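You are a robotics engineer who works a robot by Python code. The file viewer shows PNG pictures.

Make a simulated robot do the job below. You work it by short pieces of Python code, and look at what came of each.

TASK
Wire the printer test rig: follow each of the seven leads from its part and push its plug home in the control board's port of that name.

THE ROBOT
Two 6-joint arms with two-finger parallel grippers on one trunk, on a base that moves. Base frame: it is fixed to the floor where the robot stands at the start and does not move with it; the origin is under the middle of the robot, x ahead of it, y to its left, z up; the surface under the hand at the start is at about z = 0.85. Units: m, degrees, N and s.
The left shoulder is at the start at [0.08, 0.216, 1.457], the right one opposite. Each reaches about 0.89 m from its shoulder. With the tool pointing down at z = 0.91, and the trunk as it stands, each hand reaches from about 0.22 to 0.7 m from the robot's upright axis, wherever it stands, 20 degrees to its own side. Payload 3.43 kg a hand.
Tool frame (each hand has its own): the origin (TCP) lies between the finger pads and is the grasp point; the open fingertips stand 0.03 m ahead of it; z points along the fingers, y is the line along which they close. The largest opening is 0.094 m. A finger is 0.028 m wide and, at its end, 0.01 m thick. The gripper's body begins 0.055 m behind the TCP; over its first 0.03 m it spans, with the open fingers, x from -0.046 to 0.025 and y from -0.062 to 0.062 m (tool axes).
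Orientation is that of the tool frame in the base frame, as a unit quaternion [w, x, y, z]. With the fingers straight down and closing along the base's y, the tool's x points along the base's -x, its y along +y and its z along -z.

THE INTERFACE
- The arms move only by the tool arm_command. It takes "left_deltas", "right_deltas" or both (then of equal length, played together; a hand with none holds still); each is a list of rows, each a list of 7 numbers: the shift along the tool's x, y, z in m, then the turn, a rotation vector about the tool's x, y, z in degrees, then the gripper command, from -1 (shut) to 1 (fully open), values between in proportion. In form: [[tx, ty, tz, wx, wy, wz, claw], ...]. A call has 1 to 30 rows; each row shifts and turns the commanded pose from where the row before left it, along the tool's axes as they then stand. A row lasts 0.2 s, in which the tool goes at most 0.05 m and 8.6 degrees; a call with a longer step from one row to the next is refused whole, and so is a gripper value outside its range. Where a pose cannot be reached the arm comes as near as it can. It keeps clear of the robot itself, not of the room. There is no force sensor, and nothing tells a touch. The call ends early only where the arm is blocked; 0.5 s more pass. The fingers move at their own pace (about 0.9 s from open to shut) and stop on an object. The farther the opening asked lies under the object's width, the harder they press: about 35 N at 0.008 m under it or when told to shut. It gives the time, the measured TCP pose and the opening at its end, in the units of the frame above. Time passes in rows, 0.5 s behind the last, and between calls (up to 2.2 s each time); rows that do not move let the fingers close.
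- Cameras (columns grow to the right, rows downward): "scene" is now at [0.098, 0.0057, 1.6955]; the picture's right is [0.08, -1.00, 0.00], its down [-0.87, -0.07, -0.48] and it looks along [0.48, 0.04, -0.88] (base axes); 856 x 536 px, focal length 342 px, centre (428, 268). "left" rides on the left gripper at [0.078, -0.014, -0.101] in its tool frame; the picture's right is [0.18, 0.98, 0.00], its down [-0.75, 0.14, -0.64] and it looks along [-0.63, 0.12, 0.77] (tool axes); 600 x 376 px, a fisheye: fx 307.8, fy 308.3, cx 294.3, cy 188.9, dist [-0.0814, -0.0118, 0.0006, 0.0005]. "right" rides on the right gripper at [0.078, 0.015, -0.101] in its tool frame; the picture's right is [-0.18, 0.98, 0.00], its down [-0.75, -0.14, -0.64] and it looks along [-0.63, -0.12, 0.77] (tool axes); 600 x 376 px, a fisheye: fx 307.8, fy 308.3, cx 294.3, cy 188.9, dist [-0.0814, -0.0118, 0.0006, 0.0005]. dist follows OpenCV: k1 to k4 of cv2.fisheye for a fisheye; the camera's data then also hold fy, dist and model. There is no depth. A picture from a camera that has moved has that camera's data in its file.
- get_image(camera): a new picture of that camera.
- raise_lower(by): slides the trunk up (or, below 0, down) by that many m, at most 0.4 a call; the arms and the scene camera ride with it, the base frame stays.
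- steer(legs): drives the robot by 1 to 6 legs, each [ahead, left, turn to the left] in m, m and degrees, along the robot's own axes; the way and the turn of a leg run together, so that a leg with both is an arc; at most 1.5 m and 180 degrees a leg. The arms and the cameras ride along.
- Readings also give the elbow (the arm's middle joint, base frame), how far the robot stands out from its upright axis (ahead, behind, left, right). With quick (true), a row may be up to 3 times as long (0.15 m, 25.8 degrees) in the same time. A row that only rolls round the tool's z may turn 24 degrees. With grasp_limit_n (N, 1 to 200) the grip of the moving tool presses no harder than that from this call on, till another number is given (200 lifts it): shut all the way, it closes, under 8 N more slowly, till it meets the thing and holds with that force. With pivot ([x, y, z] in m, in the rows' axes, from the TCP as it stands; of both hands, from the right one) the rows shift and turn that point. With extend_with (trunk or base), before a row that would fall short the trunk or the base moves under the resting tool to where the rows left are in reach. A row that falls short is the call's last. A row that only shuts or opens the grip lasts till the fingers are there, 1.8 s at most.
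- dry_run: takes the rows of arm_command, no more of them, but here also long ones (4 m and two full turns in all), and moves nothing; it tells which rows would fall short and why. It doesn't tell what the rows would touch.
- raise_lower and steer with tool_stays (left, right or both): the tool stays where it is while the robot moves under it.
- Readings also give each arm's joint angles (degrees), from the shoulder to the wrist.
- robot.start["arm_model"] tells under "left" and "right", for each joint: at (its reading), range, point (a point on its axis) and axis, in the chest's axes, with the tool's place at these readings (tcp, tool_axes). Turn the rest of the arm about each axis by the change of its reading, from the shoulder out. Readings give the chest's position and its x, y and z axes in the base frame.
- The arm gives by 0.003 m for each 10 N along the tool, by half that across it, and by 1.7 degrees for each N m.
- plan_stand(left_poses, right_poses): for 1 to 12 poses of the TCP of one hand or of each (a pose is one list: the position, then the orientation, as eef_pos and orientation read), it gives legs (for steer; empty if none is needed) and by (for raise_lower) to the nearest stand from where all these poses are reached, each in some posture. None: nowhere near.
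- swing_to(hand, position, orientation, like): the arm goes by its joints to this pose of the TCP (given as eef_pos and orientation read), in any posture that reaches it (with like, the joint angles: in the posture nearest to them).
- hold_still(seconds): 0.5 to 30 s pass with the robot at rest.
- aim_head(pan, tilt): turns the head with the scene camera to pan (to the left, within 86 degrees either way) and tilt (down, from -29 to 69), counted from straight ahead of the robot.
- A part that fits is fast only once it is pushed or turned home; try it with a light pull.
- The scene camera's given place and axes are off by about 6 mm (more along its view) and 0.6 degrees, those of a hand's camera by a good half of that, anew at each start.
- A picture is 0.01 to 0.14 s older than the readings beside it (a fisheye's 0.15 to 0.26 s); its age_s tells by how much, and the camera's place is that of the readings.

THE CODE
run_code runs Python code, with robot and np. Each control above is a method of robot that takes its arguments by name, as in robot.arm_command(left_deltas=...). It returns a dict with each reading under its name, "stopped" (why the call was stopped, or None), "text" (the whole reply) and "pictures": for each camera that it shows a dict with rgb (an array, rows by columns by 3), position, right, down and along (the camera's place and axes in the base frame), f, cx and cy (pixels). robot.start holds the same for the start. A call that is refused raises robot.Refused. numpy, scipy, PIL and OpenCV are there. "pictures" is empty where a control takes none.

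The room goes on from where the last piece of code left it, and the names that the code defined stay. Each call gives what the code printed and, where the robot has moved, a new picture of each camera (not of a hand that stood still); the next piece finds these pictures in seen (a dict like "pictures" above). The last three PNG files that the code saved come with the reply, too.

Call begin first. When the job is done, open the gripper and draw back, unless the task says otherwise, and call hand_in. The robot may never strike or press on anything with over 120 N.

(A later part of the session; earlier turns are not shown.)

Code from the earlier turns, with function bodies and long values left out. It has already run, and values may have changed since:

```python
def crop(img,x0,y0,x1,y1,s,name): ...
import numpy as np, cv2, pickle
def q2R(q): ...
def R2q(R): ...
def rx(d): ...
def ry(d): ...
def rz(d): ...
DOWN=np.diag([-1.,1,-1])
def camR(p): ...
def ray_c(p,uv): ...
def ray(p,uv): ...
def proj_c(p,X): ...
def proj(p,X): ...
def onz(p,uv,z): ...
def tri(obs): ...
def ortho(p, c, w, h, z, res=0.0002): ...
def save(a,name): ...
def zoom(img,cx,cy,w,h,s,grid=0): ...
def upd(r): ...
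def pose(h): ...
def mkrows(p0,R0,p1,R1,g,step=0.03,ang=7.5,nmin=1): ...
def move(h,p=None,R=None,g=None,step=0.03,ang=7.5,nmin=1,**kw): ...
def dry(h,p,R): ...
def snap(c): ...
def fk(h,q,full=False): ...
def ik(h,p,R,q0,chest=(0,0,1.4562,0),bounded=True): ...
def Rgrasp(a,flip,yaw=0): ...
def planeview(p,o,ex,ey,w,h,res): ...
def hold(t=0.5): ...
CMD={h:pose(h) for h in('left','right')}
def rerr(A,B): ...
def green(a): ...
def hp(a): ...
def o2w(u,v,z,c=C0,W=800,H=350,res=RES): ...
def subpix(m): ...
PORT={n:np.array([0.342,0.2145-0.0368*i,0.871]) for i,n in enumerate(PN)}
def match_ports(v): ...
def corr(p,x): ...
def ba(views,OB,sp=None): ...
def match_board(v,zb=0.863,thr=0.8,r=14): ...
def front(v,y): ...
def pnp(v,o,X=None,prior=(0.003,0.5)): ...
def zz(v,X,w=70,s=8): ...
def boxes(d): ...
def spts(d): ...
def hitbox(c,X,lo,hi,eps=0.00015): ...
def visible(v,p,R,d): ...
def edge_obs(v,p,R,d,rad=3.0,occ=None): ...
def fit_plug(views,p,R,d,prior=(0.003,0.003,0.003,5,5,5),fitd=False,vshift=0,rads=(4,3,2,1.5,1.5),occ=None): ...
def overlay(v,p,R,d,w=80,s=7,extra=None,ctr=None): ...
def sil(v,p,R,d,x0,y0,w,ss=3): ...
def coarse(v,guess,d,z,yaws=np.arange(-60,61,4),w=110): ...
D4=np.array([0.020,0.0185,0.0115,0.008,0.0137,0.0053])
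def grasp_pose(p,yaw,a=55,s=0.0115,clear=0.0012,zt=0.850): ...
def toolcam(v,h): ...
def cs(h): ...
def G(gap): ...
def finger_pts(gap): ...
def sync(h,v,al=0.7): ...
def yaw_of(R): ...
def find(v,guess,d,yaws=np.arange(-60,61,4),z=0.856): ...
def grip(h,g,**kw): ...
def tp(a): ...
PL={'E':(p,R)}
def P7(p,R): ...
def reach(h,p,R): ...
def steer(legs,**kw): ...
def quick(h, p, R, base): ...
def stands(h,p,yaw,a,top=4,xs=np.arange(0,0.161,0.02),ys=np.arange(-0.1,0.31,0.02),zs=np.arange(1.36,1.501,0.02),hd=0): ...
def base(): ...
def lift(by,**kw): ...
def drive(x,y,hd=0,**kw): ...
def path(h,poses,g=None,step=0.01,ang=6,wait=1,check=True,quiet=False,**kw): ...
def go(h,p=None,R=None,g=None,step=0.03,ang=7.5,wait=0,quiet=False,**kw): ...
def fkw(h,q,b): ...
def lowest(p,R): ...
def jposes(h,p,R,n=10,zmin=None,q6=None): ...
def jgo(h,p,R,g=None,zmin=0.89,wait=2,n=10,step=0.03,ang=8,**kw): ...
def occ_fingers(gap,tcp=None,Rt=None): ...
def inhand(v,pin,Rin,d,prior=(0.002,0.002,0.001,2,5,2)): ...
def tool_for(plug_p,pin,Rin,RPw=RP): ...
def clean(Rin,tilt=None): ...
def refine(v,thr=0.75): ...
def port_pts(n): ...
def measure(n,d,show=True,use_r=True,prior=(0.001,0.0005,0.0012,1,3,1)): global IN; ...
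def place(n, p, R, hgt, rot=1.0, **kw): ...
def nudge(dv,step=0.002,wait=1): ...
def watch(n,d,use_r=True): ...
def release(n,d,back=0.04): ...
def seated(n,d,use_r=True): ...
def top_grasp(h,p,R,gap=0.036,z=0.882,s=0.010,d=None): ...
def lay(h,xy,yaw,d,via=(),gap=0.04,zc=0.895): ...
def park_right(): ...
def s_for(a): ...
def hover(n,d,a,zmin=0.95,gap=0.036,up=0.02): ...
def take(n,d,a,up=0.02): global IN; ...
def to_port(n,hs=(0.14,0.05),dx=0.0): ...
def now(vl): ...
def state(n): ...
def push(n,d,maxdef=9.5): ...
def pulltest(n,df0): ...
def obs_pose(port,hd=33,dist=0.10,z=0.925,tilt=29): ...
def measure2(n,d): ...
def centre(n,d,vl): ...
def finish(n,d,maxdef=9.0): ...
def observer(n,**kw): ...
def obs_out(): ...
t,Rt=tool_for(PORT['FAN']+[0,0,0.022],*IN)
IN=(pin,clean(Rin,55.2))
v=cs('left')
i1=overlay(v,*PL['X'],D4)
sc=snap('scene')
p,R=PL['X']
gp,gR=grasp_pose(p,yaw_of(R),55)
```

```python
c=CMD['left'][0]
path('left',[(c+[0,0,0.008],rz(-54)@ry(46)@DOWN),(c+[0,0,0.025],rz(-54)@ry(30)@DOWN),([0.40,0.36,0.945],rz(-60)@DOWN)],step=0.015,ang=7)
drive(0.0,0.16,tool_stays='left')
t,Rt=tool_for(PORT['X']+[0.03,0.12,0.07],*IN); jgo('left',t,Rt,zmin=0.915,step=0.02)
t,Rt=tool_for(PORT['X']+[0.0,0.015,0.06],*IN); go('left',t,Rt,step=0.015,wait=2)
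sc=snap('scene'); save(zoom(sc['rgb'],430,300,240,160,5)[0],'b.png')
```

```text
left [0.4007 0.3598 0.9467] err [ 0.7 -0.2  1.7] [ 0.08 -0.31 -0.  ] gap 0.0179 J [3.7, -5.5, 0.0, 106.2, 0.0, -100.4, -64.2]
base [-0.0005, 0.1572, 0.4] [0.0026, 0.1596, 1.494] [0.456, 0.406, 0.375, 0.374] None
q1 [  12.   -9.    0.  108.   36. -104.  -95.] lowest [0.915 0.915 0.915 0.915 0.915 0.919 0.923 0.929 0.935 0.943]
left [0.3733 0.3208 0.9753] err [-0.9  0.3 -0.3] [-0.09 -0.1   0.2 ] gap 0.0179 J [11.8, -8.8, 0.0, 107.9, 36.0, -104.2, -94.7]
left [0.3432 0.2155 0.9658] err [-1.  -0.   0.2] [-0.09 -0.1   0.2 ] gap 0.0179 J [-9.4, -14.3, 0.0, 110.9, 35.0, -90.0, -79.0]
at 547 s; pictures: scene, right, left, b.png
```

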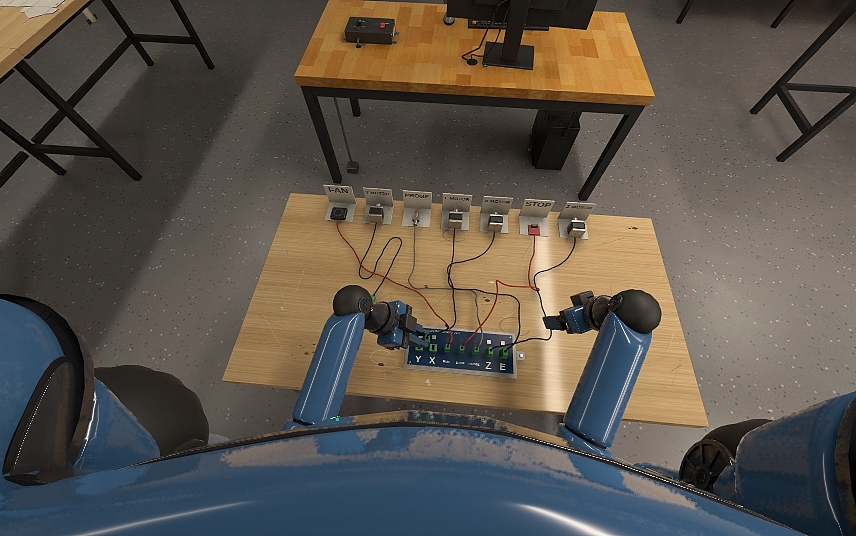

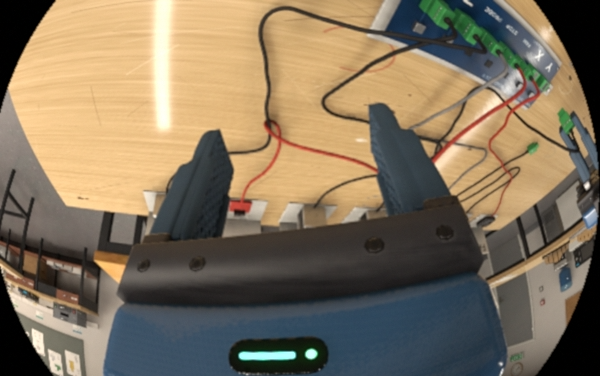

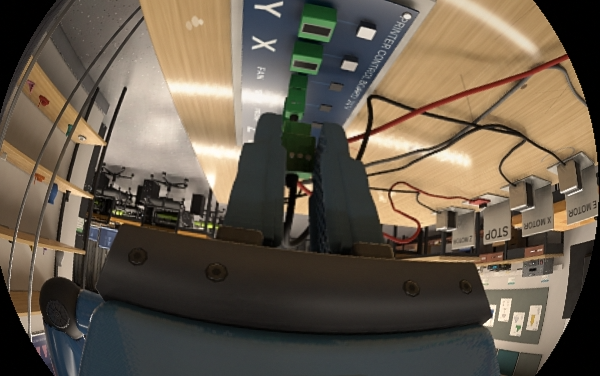

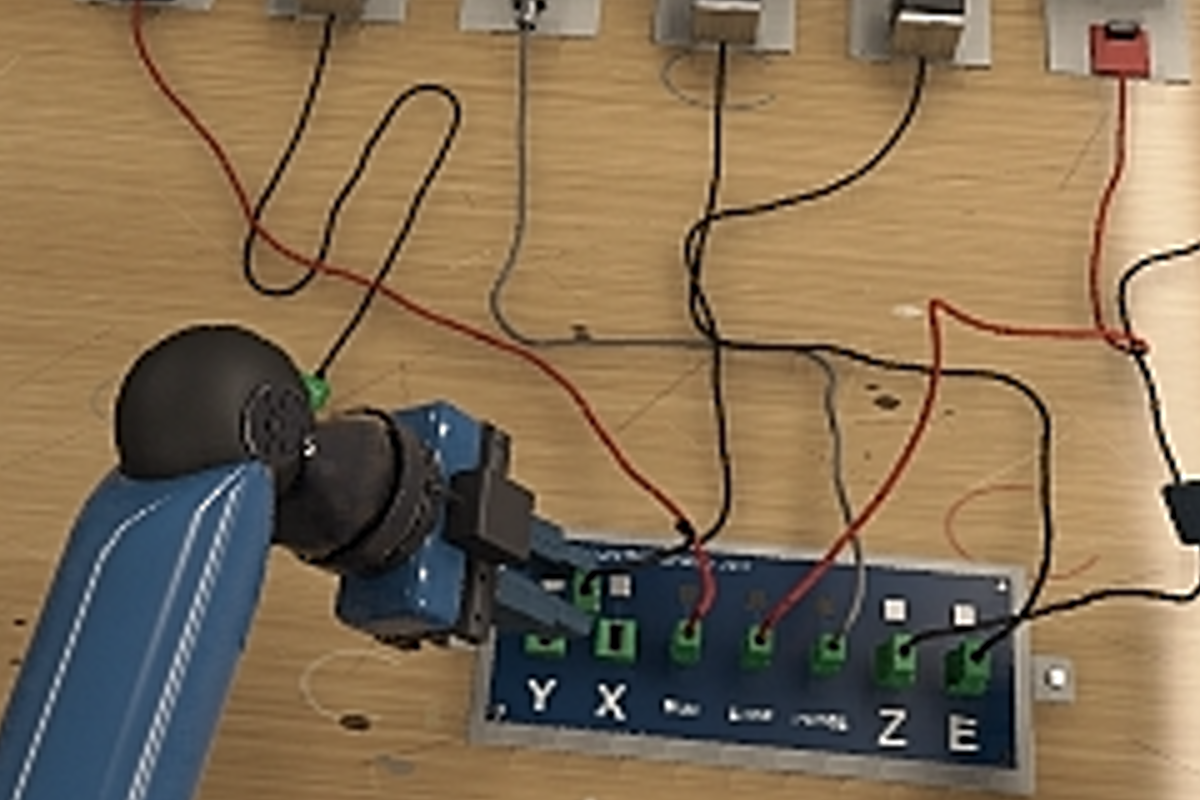

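```python
v=refine(cs('left')); sync('left',v,0.9)
t,Rt=tool_for(PORT['X']+[0,0.003,0.035],*IN); go('left',t,Rt,step=0.01,wait=1)
v=cs('right'); sync('right',v,0.9)
observer('X')
t,Rt=tool_for(PORT['X']+[0,0,0.022],*IN); go('left',t,Rt,step=0.01,wait=2)
p,R,pin,Rin,im1,vl=measure2('X',D4); save(im1,'a.png')
```

```text
left ['tX', 'tFAN', 'tPRINTER', 'tCONTROL', 'tBOARD', 't24V', 'pY', 'pX'] shift [-0.7 -0.4 -0.2] [-0.02 -0.05 -0.04] 0.12
left [0.3446 0.2043 0.9406] err [ 0.4  0.8 -0. ] [-0.09 -0.26  0.25] gap 0.0179 J [-11.7, -13.6, 0.0, 105.7, 34.9, -85.0, -79.6]
right [0.2582 0.1142 0.9259] err [-1.6 -1.7  0.9] [-0.24  0.07 -0.18] gap 0.0745 J [-50.8, -32.6, 0.0, 117.9, -10.5, -58.2, 21.7]
left [0.344  0.2011 0.928 ] err [-0.2  0.6  0.4] [-0.09 -0.1   0.2 ] gap 0.0179 J [-12.3, -13.2, 0.0, 103.0, 35.0, -82.8, -80.5]
left ['tY', 'tX', 'tPRINTER', 'tCONTROL', 'tBOARD', 'pY'] shift [-0.  -0.1 -0. ] [-0.02 -0.07 -0.02] 0.18
right ['tX', 'tFAN', 'tSTOP', 'tPROBE', 'tZ', 'tE'] shift [0.1 0.1 0.3] [ 0.01  0.08 -0.15] 0.09
-4.5 21.6 (0.2, 62) [-1.4 -1.  35. ]
-3.0 63.1 (0.31, 123) [-2.6 -0.6 36.8]
-1.5 62.8 (0.31, 121) [-2.6 -0.6 36.9]
0.0 62.6 (0.28, 121) [-2.6 -0.6 36.9]
1.5 22.1 (0.28, 74) [-4.4 -0.1 40.3]
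3.0 32.8 (0.27, 93) [-5.3  0.2 41.8]
shoulder-port [ 0.4  1.6 22.2] rot [-1.  -0.4  0.7] in hand [-2.6 -0.6 36.8] 55.4
at 553 s; pictures: scene, right, left, a.png
```

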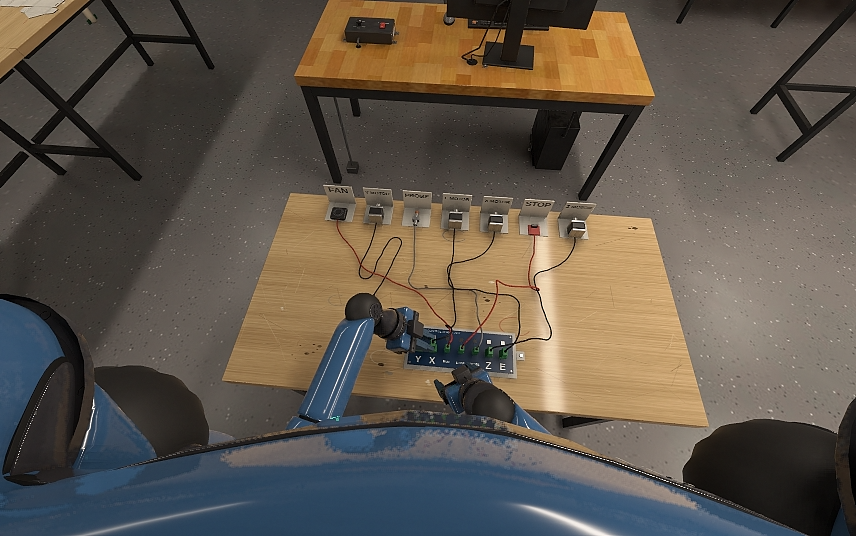

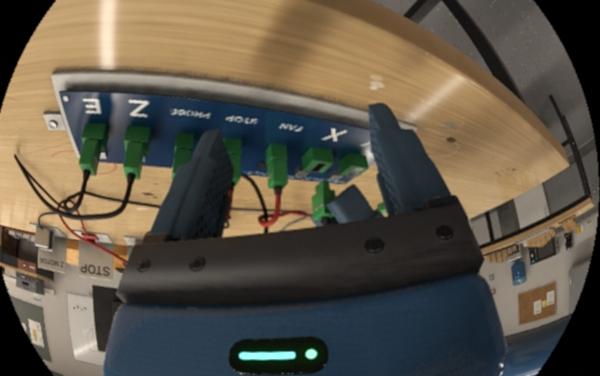

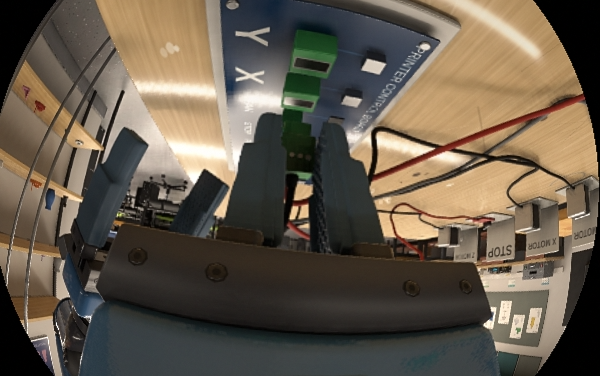

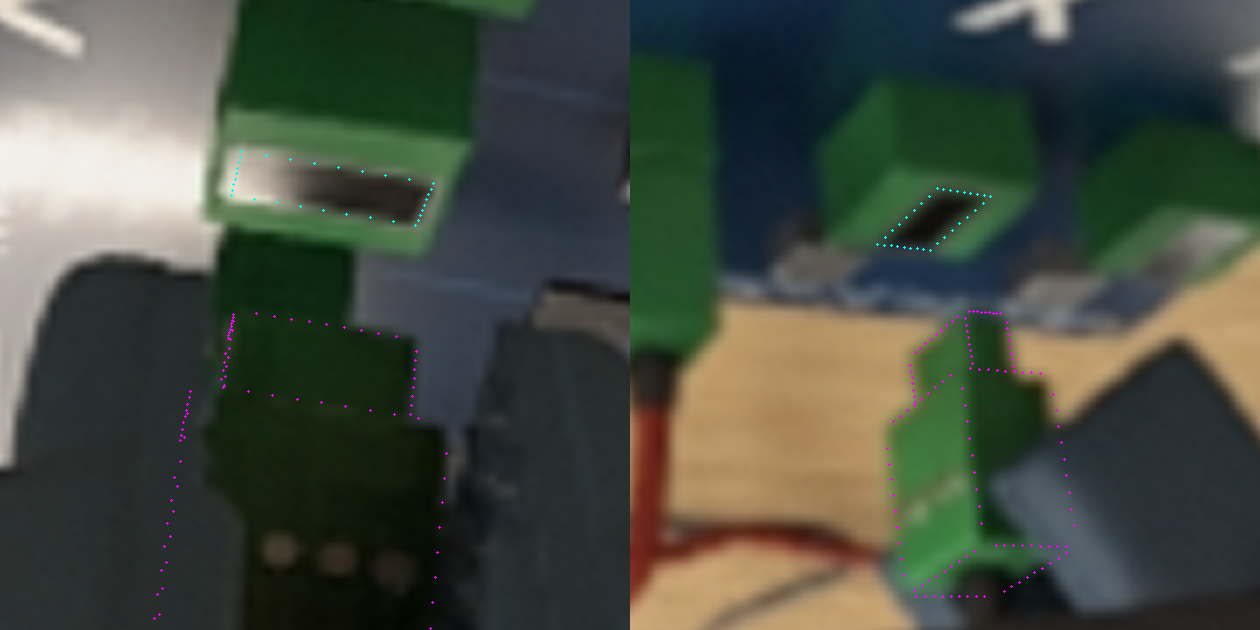

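```python
IN=(np.array([pin[0],-0.0005,pin[2]]),clean(Rin,55.0))
save(centre('X',D4,vl),'c.png')
e,df,vl=state('X')
if np.abs(e[:2]).max()<0.8: finish('X',D4,9.0)
```

```text
left [0.3435 0.2006 0.9171] err [-0.2  2.  -0. ] [-0.24 -0.28  0.27] gap 0.0179 J [-13.2, -13.0, 0.0, 101.2, 34.5, -81.1, -80.6]
shoulder-port [-0.1 -0.7 12.2]
shoulder-port [-0.1  0.2 13. ]
left ['tY', 'tX', 'tPRINTER', 'tCONTROL', 'pY'] shift [ 0.6 -0.8  1. ] [-0.08 -0.05  0.03] 0.15
right ['tX', 'tFAN', 'tSTOP', 'tPROBE', 'tZ', 'tE'] shift [0.3 0.1 0.2] [ 0.01  0.08 -0.17] 0.09
shoulder-port [-0.2  0.1 12.6] tip-port [-0.2  0.   4.6] rot [-0.3 -0.3  0.2] (0.31, 106) in hand [-2.6 -0.7 37.2] 55.2 tcp-cmd [ 0.2 -0.3  0.6]
start [-0.1  0.2 13. ]
shoulder [0.2 0.  8.5] give [ 0.3 -0.2  2. ]
shoulder [0.2 0.2 6.1] give [ 0.4 -0.1  2.7]
shoulder [0.3 0.  5. ] give [ 0.6 -0.1  4.5]
shoulder [ 0.3 -0.   2.2] give [ 0.5 -0.2  4.7]
shoulder [0.3 0.3 0.5] give [0.5 0.2 5.8]
shoulder [0.2 0.3 0.2] give [0.3 0.4 8.4]
shoulder [0.3 0.3 0.2] give [0.5 0.5 8.9]
left ['tY', 'tX', 'tPRINTER', 'pY'] shift [-0.  -0.7  0.7] [-0.01 -0.03 -0.17] 0.33
right ['tX', 'tFAN', 'tSTOP', 'tPROBE', 'tZ', 'tE'] shift [1.  0.1 0.4] [-0.06  0.04 -0.11] 0.11
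>> shoulder-port [0.3 0.3 0.2] tcp-cmd [0.7 0.2 9.6] [-1.2 -0.2 -0.2] gap 0.0179
eased [0.3 0.3 0.1] [0.5 0.1 0.2]
pull: moved [-0.   0.1  0.1] give [ 0.5  0.  -1.4]
gap 0.0326
left [0.3442 0.2321 0.9372] err [ 0.4 -0.1  0.7] [ 0.27 -0.17  0.07] gap 0.0326 J [-6.4, -14.1, 0.0, 105.8, 34.4, -88.1, -84.3]
left ['tY', 'tX', 'tPRINTER', 'tCONTROL', 'pY'] shift [ 0.9 -2.2 -1.2] [ 0.02 -0.01  0.01] 0.22
right ['tX', 'tFAN', 'tSTOP', 'tPROBE', 'tZ', 'tE'] shift [ 0.7 -0.6 -0.2] [ 0.03  0.   -0.17] 0.11
at 564 s; pictures: scene, left, c.png, a.png, b.png
```

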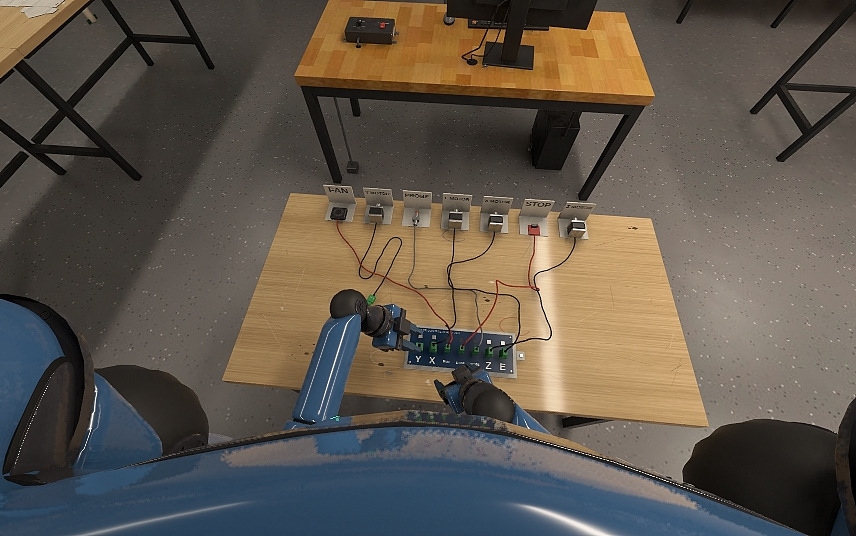

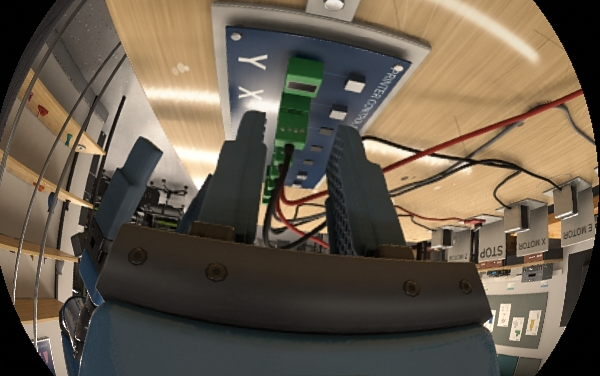

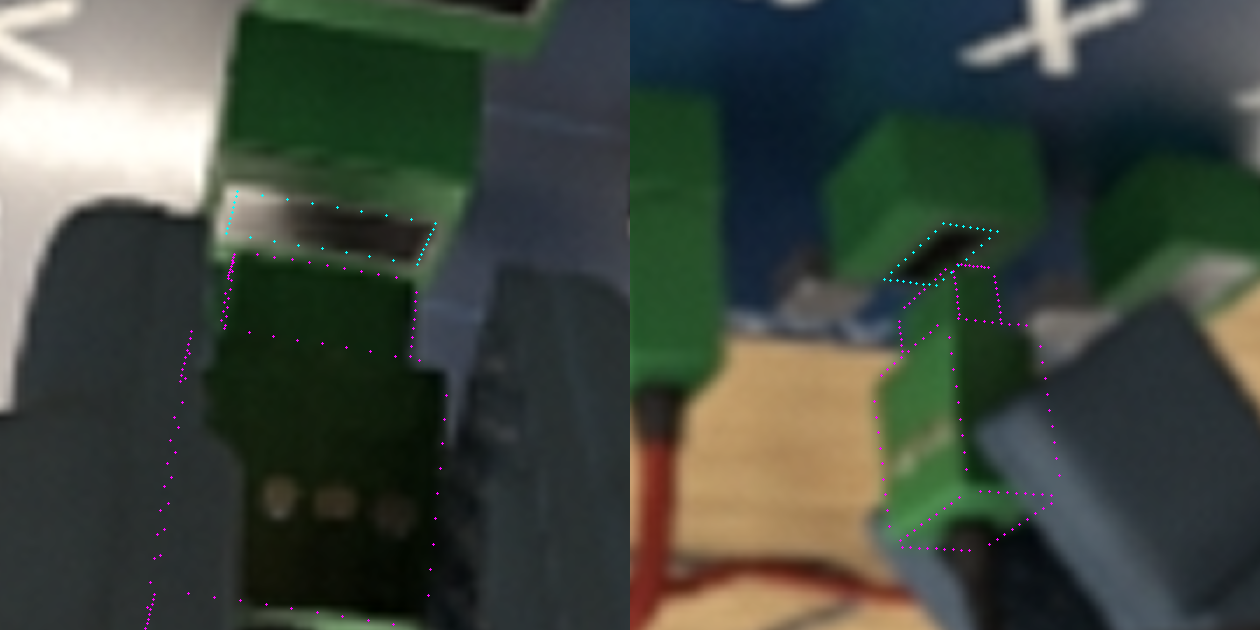

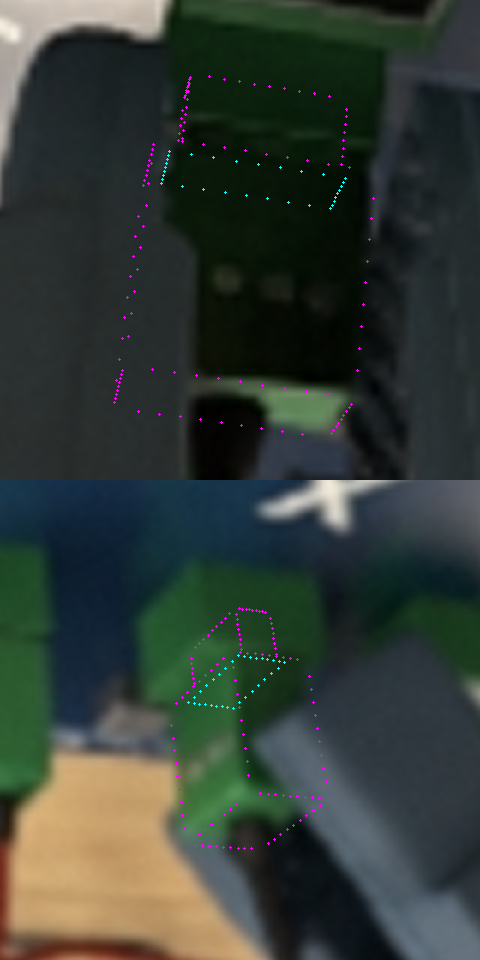

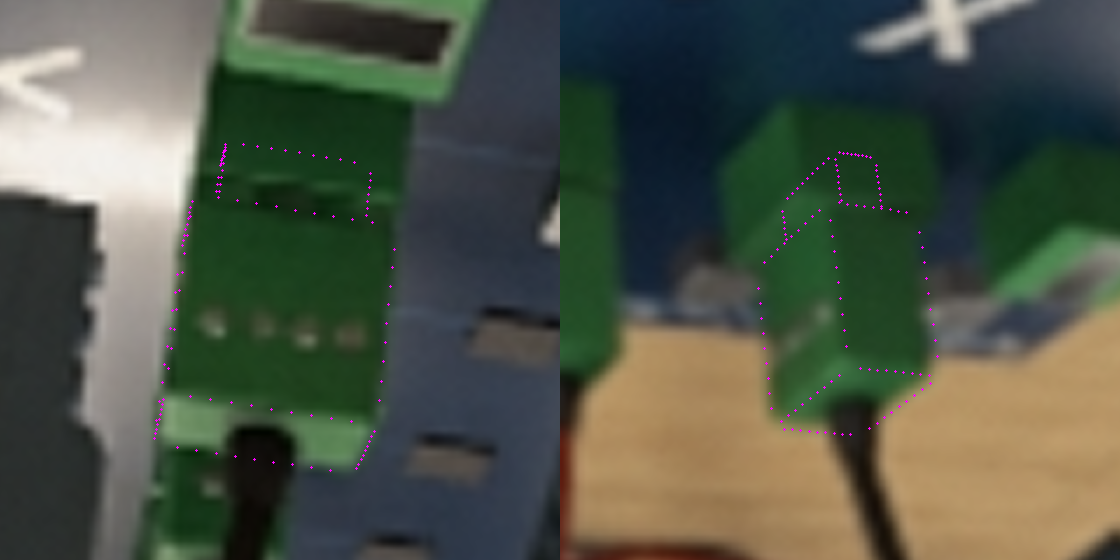

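```python
go('left',CMD['left'][0]+[-0.005,0.06,0.02],quiet=True)
obs_out()
go('left',[0.475,0.37,0.945],rz(-20)@DOWN,g=G(0.036),wait=2)
v=cs('left'); sync('left',v,0.7)
PL['Y']=find(v,(0.463,0.364),D4,np.arange(-60,20,4)); save(overlay(v,*PL['Y'],D4),'a.png')
p,R=PL['Y']
for pp,yw in((p,yaw_of(R)),((0.35,0.46),-30)):
    for xs in([0.0],[0.05],[0.10]): print(stands('left',pp,yw,54,1,xs=xs,ys=np.arange(0.0,0.2,0.02),zs=np.arange(1.40,1.501,0.01)).round(2))
```

```text
left [0.4758 0.3705 0.9442] err [ 0.8  0.5 -0.8] [ 0.09 -0.13  0.08] gap 0.0357 J [-1.4, 6.2, 0.0, 92.7, -0.1, -98.8, -19.0]
plug [0.4625 0.3646 0.856 ] yaw -20.5 fit (0.18, 117) sil 0.11
[[-23.     0.     0.14   1.4   -1.   180.   119.82]]
[[ -7.84   0.05   0.02   1.44  14.16 112.7  119.83]]
[[ -2.15   0.1    0.     1.48  21.6  110.43 116.43]]
[[  7.33   0.     0.     1.47  31.5  105.94 110.12]]
[[ 11.95   0.05   0.     1.5   36.84 103.13 107.03]]
[[ 11.3    0.1    0.     1.5   49.86 104.24 107.47]]
at 571 s; pictures: scene, right, left, a.png
```

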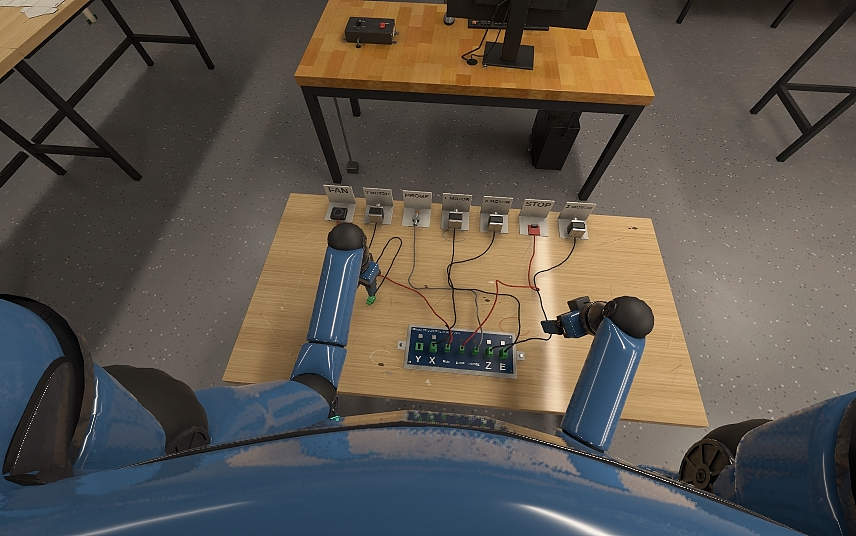

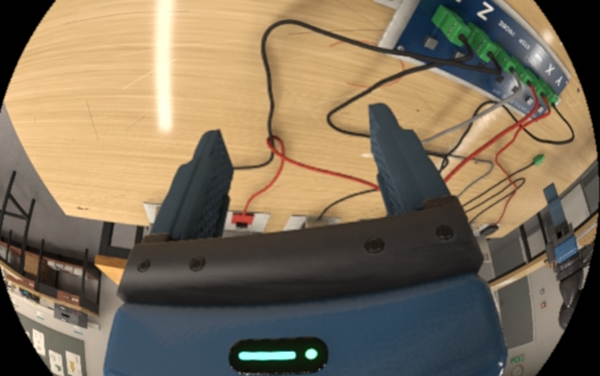

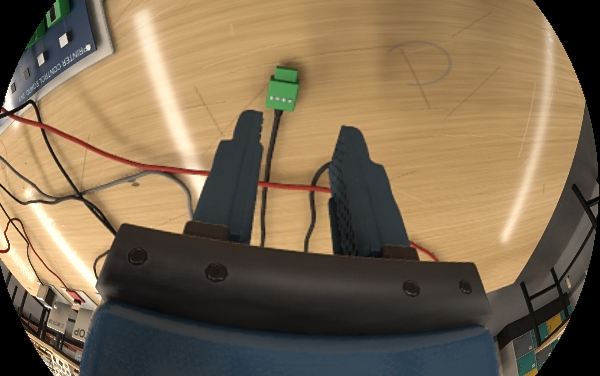

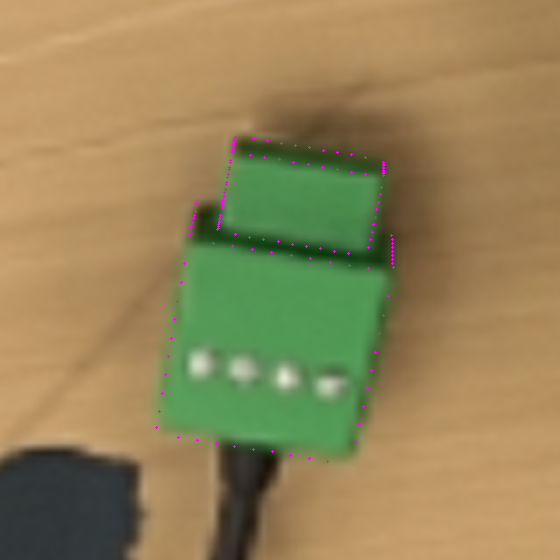

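```python
top_grasp('left',*PL['Y'],gap=0.036,d=D4)
p,R,im=lay('left',(0.355,0.49),-35,D4,via=[(0.41,0.42,-35)],zc=0.89); PL['Y']=(p,R); save(im,'a.png')
for by in (0.04,0.08,0.12,0.16): print(stands('left',p,yaw_of(R),54,1,xs=[0,0.02,0.04],ys=[by],zs=np.arange(1.40,1.501,0.01)).round(2))
```

```text
plug [0.462  0.3645 0.8559] yaw -20.9 fit (0.27, 153) sil 0.12
left [0.4714 0.3616 0.8843] err [0.  0.6 2.3] [-0.02 -0.11  0.1 ] gap 0.0357 J [-2.7, 6.2, 0.0, 81.8, -0.1, -87.8, -18.7]
gap 0.0181
gap 0.0399
left [0.3558 0.4913 0.9229] err [0.8 1.3 2.9] [ 0.07 -0.14 -0.02] gap 0.0399 J [21.8, -9.2, 0.0, 105.5, 0.1, -96.1, -57.4]
plug [0.3541 0.4962 0.856 ] yaw -56.0 fit (0.31, 136) sil 0.13
[[26.99  0.04  0.04  1.5  53.68 94.25 97.01]]
[[ 20.69   0.     0.08   1.5   45.89  98.06 101.21]]
[[ 14.45   0.     0.12   1.5   46.44 102.08 105.37]]
[[  8.76   0.     0.16   1.5   45.9  105.68 109.16]]
at 581 s; pictures: scene, left, a.png
```

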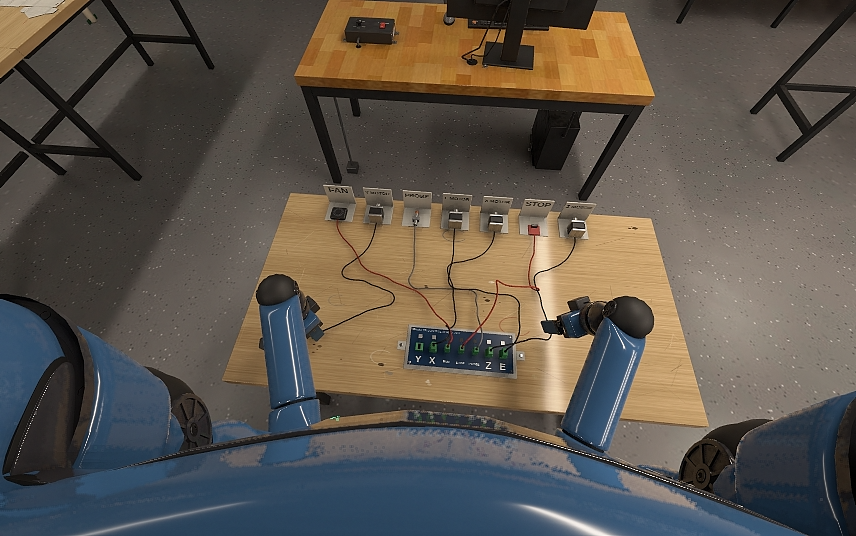

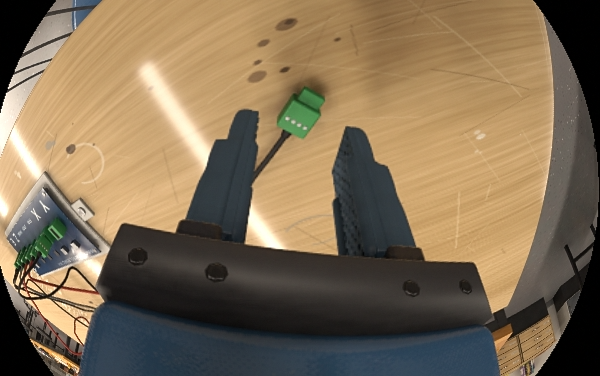

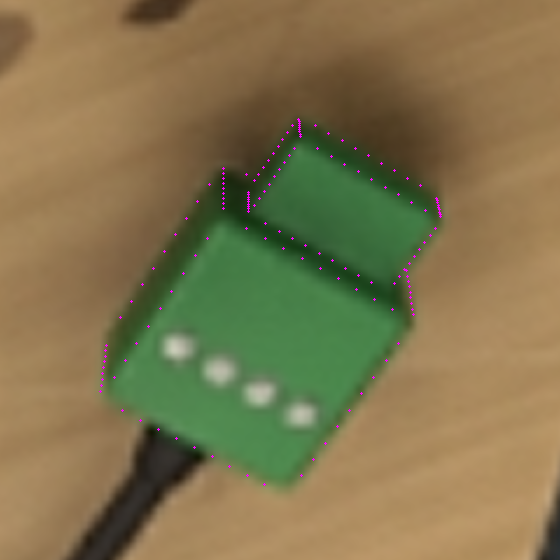

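```python
save(hover('Y',D4,54,0.875,gap=0.036,up=0.018),'b.png')
save(take('Y',D4,54,up=0.015),'a.png')
c=CMD['left'][0]; yw=yaw_of(PL['Y'][1])
path('left',[(c+[0,0,0.008],rz(yw)@ry(46)@DOWN),(c+[0,0,0.025],rz(yw)@ry(30)@DOWN),([0.38,0.45,0.945],rz(-60)@DOWN)],step=0.015,ang=7)
```

```text
q1 [  -7.    9.    0.   65.  -41. -110.  -52.] lowest [0.881 0.875 0.875 0.875 0.875 0.875 0.875 0.875 0.875 0.875 0.875 0.875 0.875 0.869]
left [0.3694 0.4738 0.8988] err [-0.2  0.6  0.8] [-0.16  0.03 -0.27] gap 0.0362 J [-6.5, 8.2, 0.0, 66.4, -41.3, -109.9, -52.1]
tcp-cmd [-0.4576  0.4842  0.2533]
plug [0.3531 0.4953 0.856 ] yaw -57.7 fit (0.27, 89) sil 0.13
left [0.3663 0.4738 0.8794] err [-1.6  2.  -0.6] [ 0.04 -0.01  0.1 ] gap 0.0362 J [-7.1, 9.0, 0.0, 61.7, -41.1, -106.6, -49.9]
plug [0.3534 0.4958 0.856 ] yaw -55.9 fit (0.23, 67) sil 0.15
in hand before [-3.9059 -0.0216 36.1232] wanted [-3.0884  0.     36.5698]
gap 0.018
left [0.3681 0.4712 0.8959] err [ 0.2 -0.6  0.9] [ 0.04 -0.01  0.1 ] gap 0.018 J [-7.3, 7.7, 0.0, 66.2, -41.7, -109.2, -52.1]
in hand [-3.9 -0.4 37. ] nose dir [0.579 0.025 0.815] tilt 54.6 w [ 0.018 -1.     0.018] (0.21, 45)
left [0.3794 0.4502 0.9473] err [-0.6  0.2  2.3] [ 0.08 -0.31 -0.26] gap 0.018 J [13.4, -7.4, 0.0, 108.1, 0.0, -100.3, -74.0]
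at 590 s; pictures: scene, left, b.png, a.png
```

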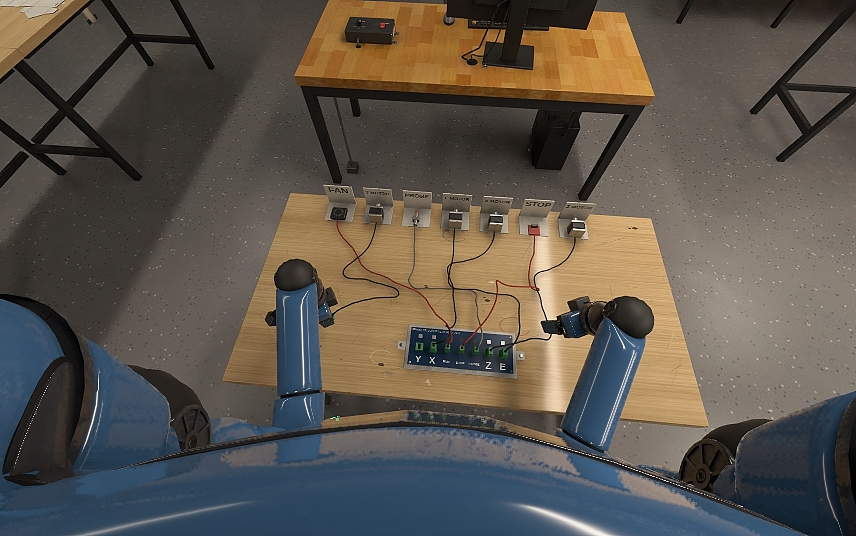

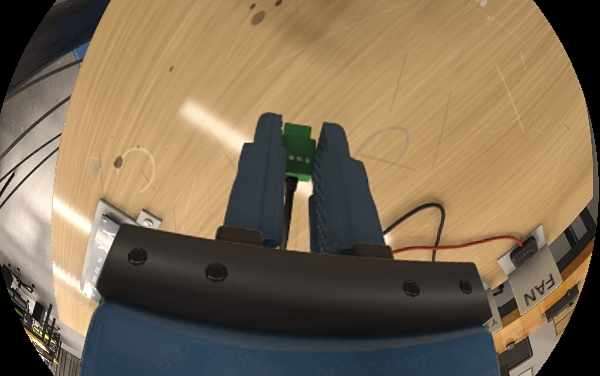

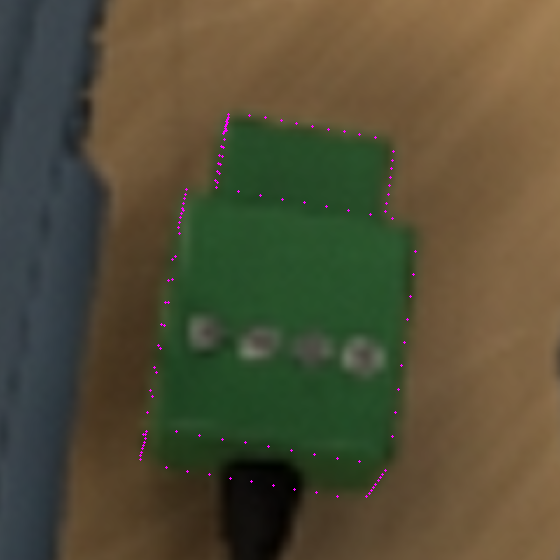

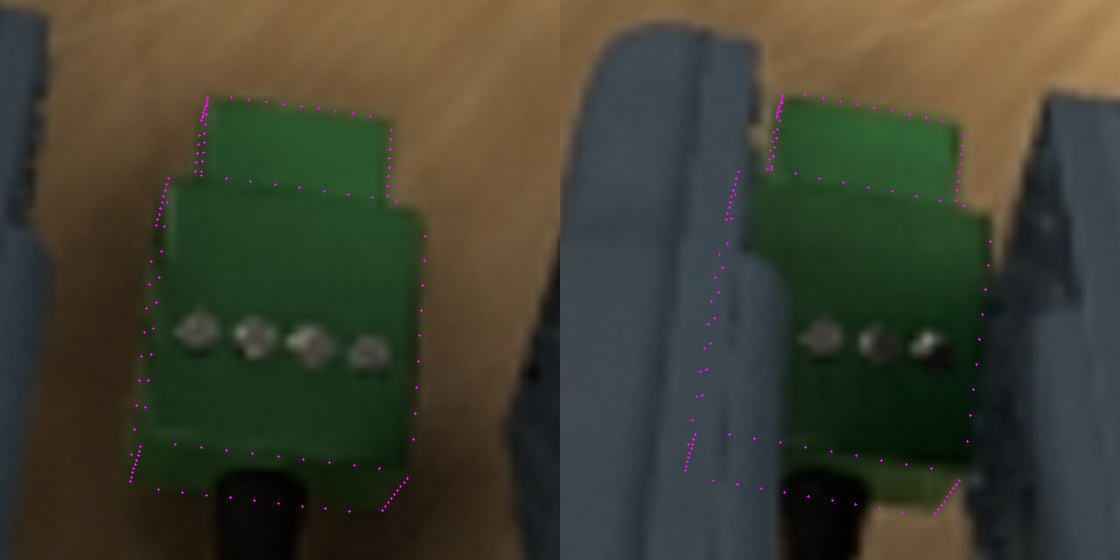

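```python
drive(0.0,0.195,tool_stays='left')
t,Rt=tool_for(PORT['Y']+[0.01,0.14,0.05],*IN); jgo('left',t,Rt,zmin=0.905,step=0.02)
t,Rt=tool_for(PORT['Y']+[0.0,0.06,0.035],*IN); go('left',t,Rt,step=0.015,wait=2)
v=cs('right'); sync('right',v,0.9)
sc=snap('scene'); save(zoom(sc['rgb'],440,310,200,140,6)[0],'b.png')
save(zoom(v['rgb'],520,110,160,140,6)[0],'a.png')
```

```text
base [0.0009, 0.196, 0.5] [0.0011, 0.1934, 1.4921] [0.436, 0.406, 0.371, 0.372] None
q1 [  17.  -11.    0.  106.   35. -104. -101.] lowest [0.912 0.909 0.906 0.905 0.905 0.906 0.909 0.912 0.916 0.922]
left [0.3525 0.3767 0.9557] err [-1.6  0.6  1.5] [-0.24  0.31 -0.1 ] gap 0.018 J [16.8, -10.6, 0.0, 105.8, 35.1, -104.4, -101.2]
left [0.3427 0.2973 0.9388] err [-1.4  1.2 -0.4] [-0.32  0.28  0.08] gap 0.018 J [0.9, -14.3, 0.0, 106.2, 35.7, -92.5, -89.9]
at 596 s; pictures: scene, right, left, b.png, a.png
```

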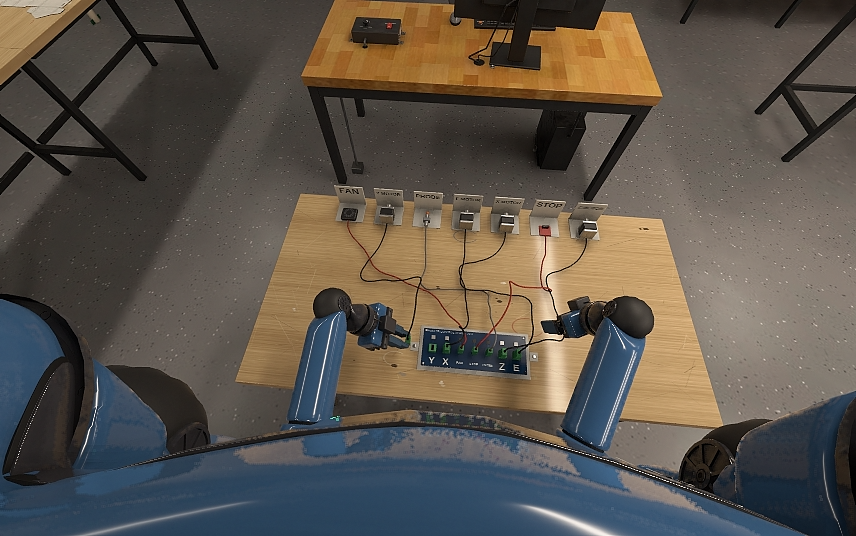

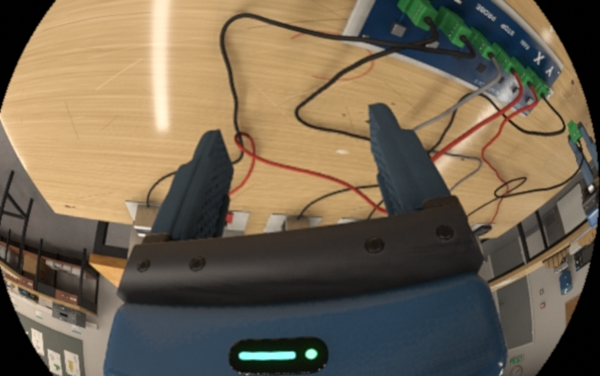

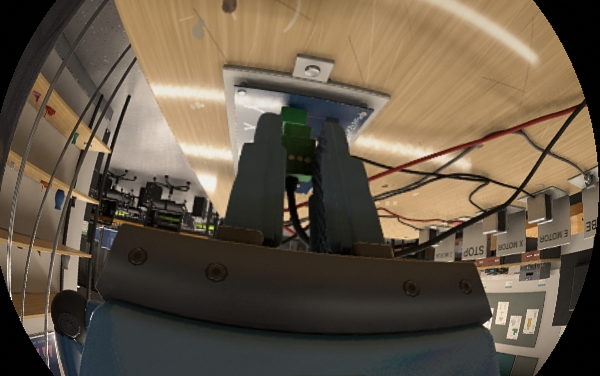

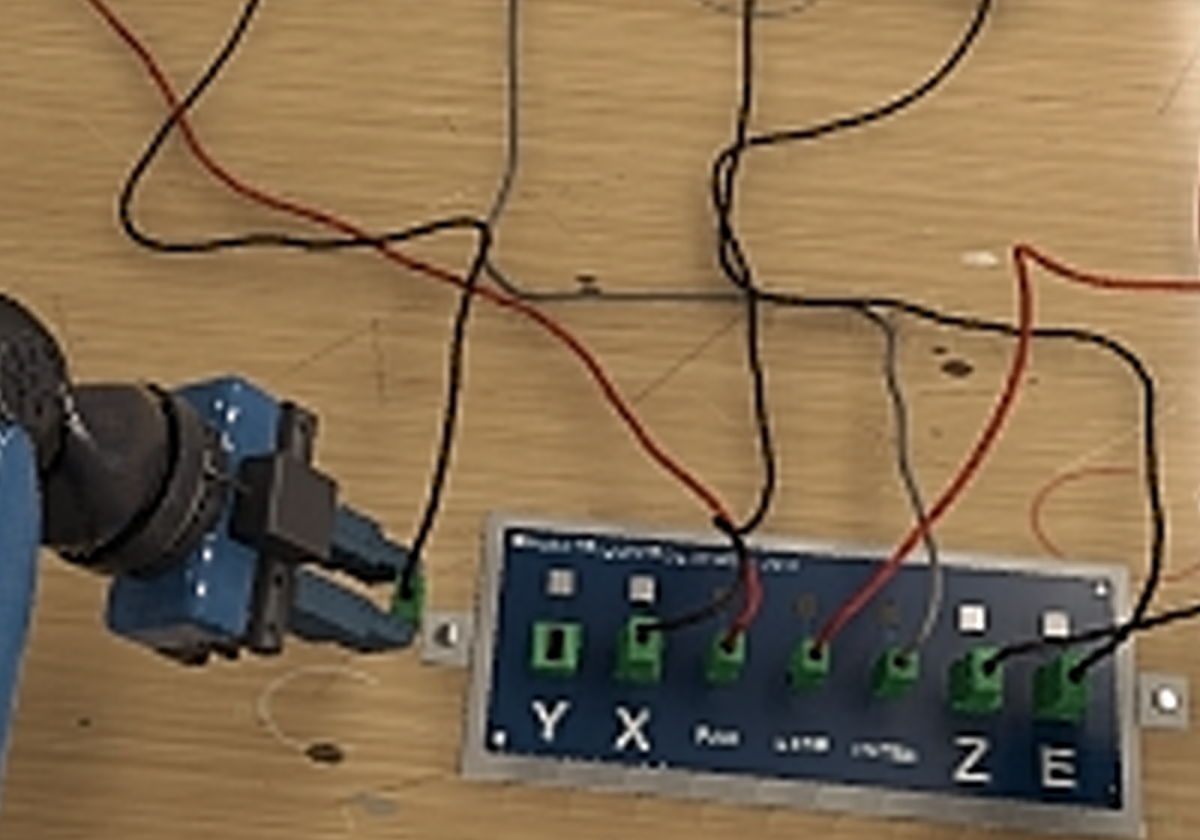

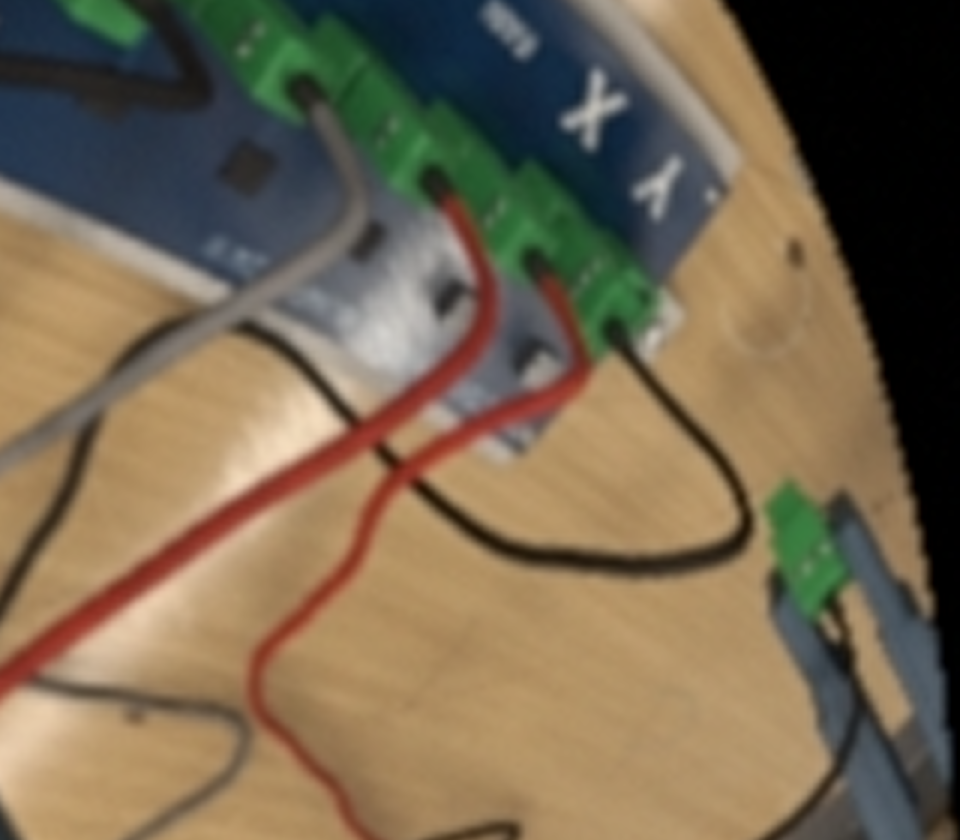

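```python
t,Rt=tool_for(PORT['Y']+[0,0.003,0.033],*IN); go('left',t,Rt,step=0.012,wait=1)
observer('Y')
t,Rt=tool_for(PORT['Y']+[0,0,0.022],*IN); go('left',t,Rt,step=0.01,wait=2)
p,R,pin,Rin,im1,vl=measure2('Y',D4); save(im1,'a.png')
```

```text
left [0.3435 0.2401 0.9364] err [-0.6  1.  -0.8] [-0.17  0.28  0.08] gap 0.018 J [-11.3, -13.3, 0.0, 105.0, 35.1, -85.4, -80.1]
right [0.2608 0.1522 0.926 ] err [1.  0.2 1. ] [-0.12 -0.04 -0.02] gap 0.0745 J [-50.7, -32.2, 0.0, 117.7, -10.2, -58.1, 21.5]
left [0.3437 0.2374 0.9265] err [-0.4  1.3  0.3] [-0.32  0.23 -0.07] gap 0.018 J [-11.7, -13.0, 0.0, 102.8, 35.2, -83.6, -80.8]
left ['tY', 'tPRINTER', 'tCONTROL'] shift [ 0.5 -0.2  0.6] [-0.08  0.04  0.06] 0.04
right ['tY', 'tX', 'tFAN', 'tSTOP', 'tPROBE', 'tZ', 'tE'] shift [ 0.3 -0.3  0.1] [-0.    0.04 -0.08] 0.09
-4.5 19.1 (0.22, 69) [-1.1 -1.2 33.4]
-3.0 60.5 (0.26, 124) [-3.4 -0.7 35.4]
-1.5 64.6 (0.22, 118) [-3.4 -0.6 35.4]
0.0 60.8 (0.22, 122) [-3.4 -0.7 35.4]
1.5 55.6 (0.25, 122) [-3.1 -0.7 35.8]
3.0 26.7 (0.27, 82) [-6.2  0.1 40.4]
shoulder-port [ 0.3  2.2 23.9] rot [-2.8  0.8  0.7] in hand [-3.4 -0.6 35.4] 57.0
at 602 s; pictures: scene, right, left, a.png
```

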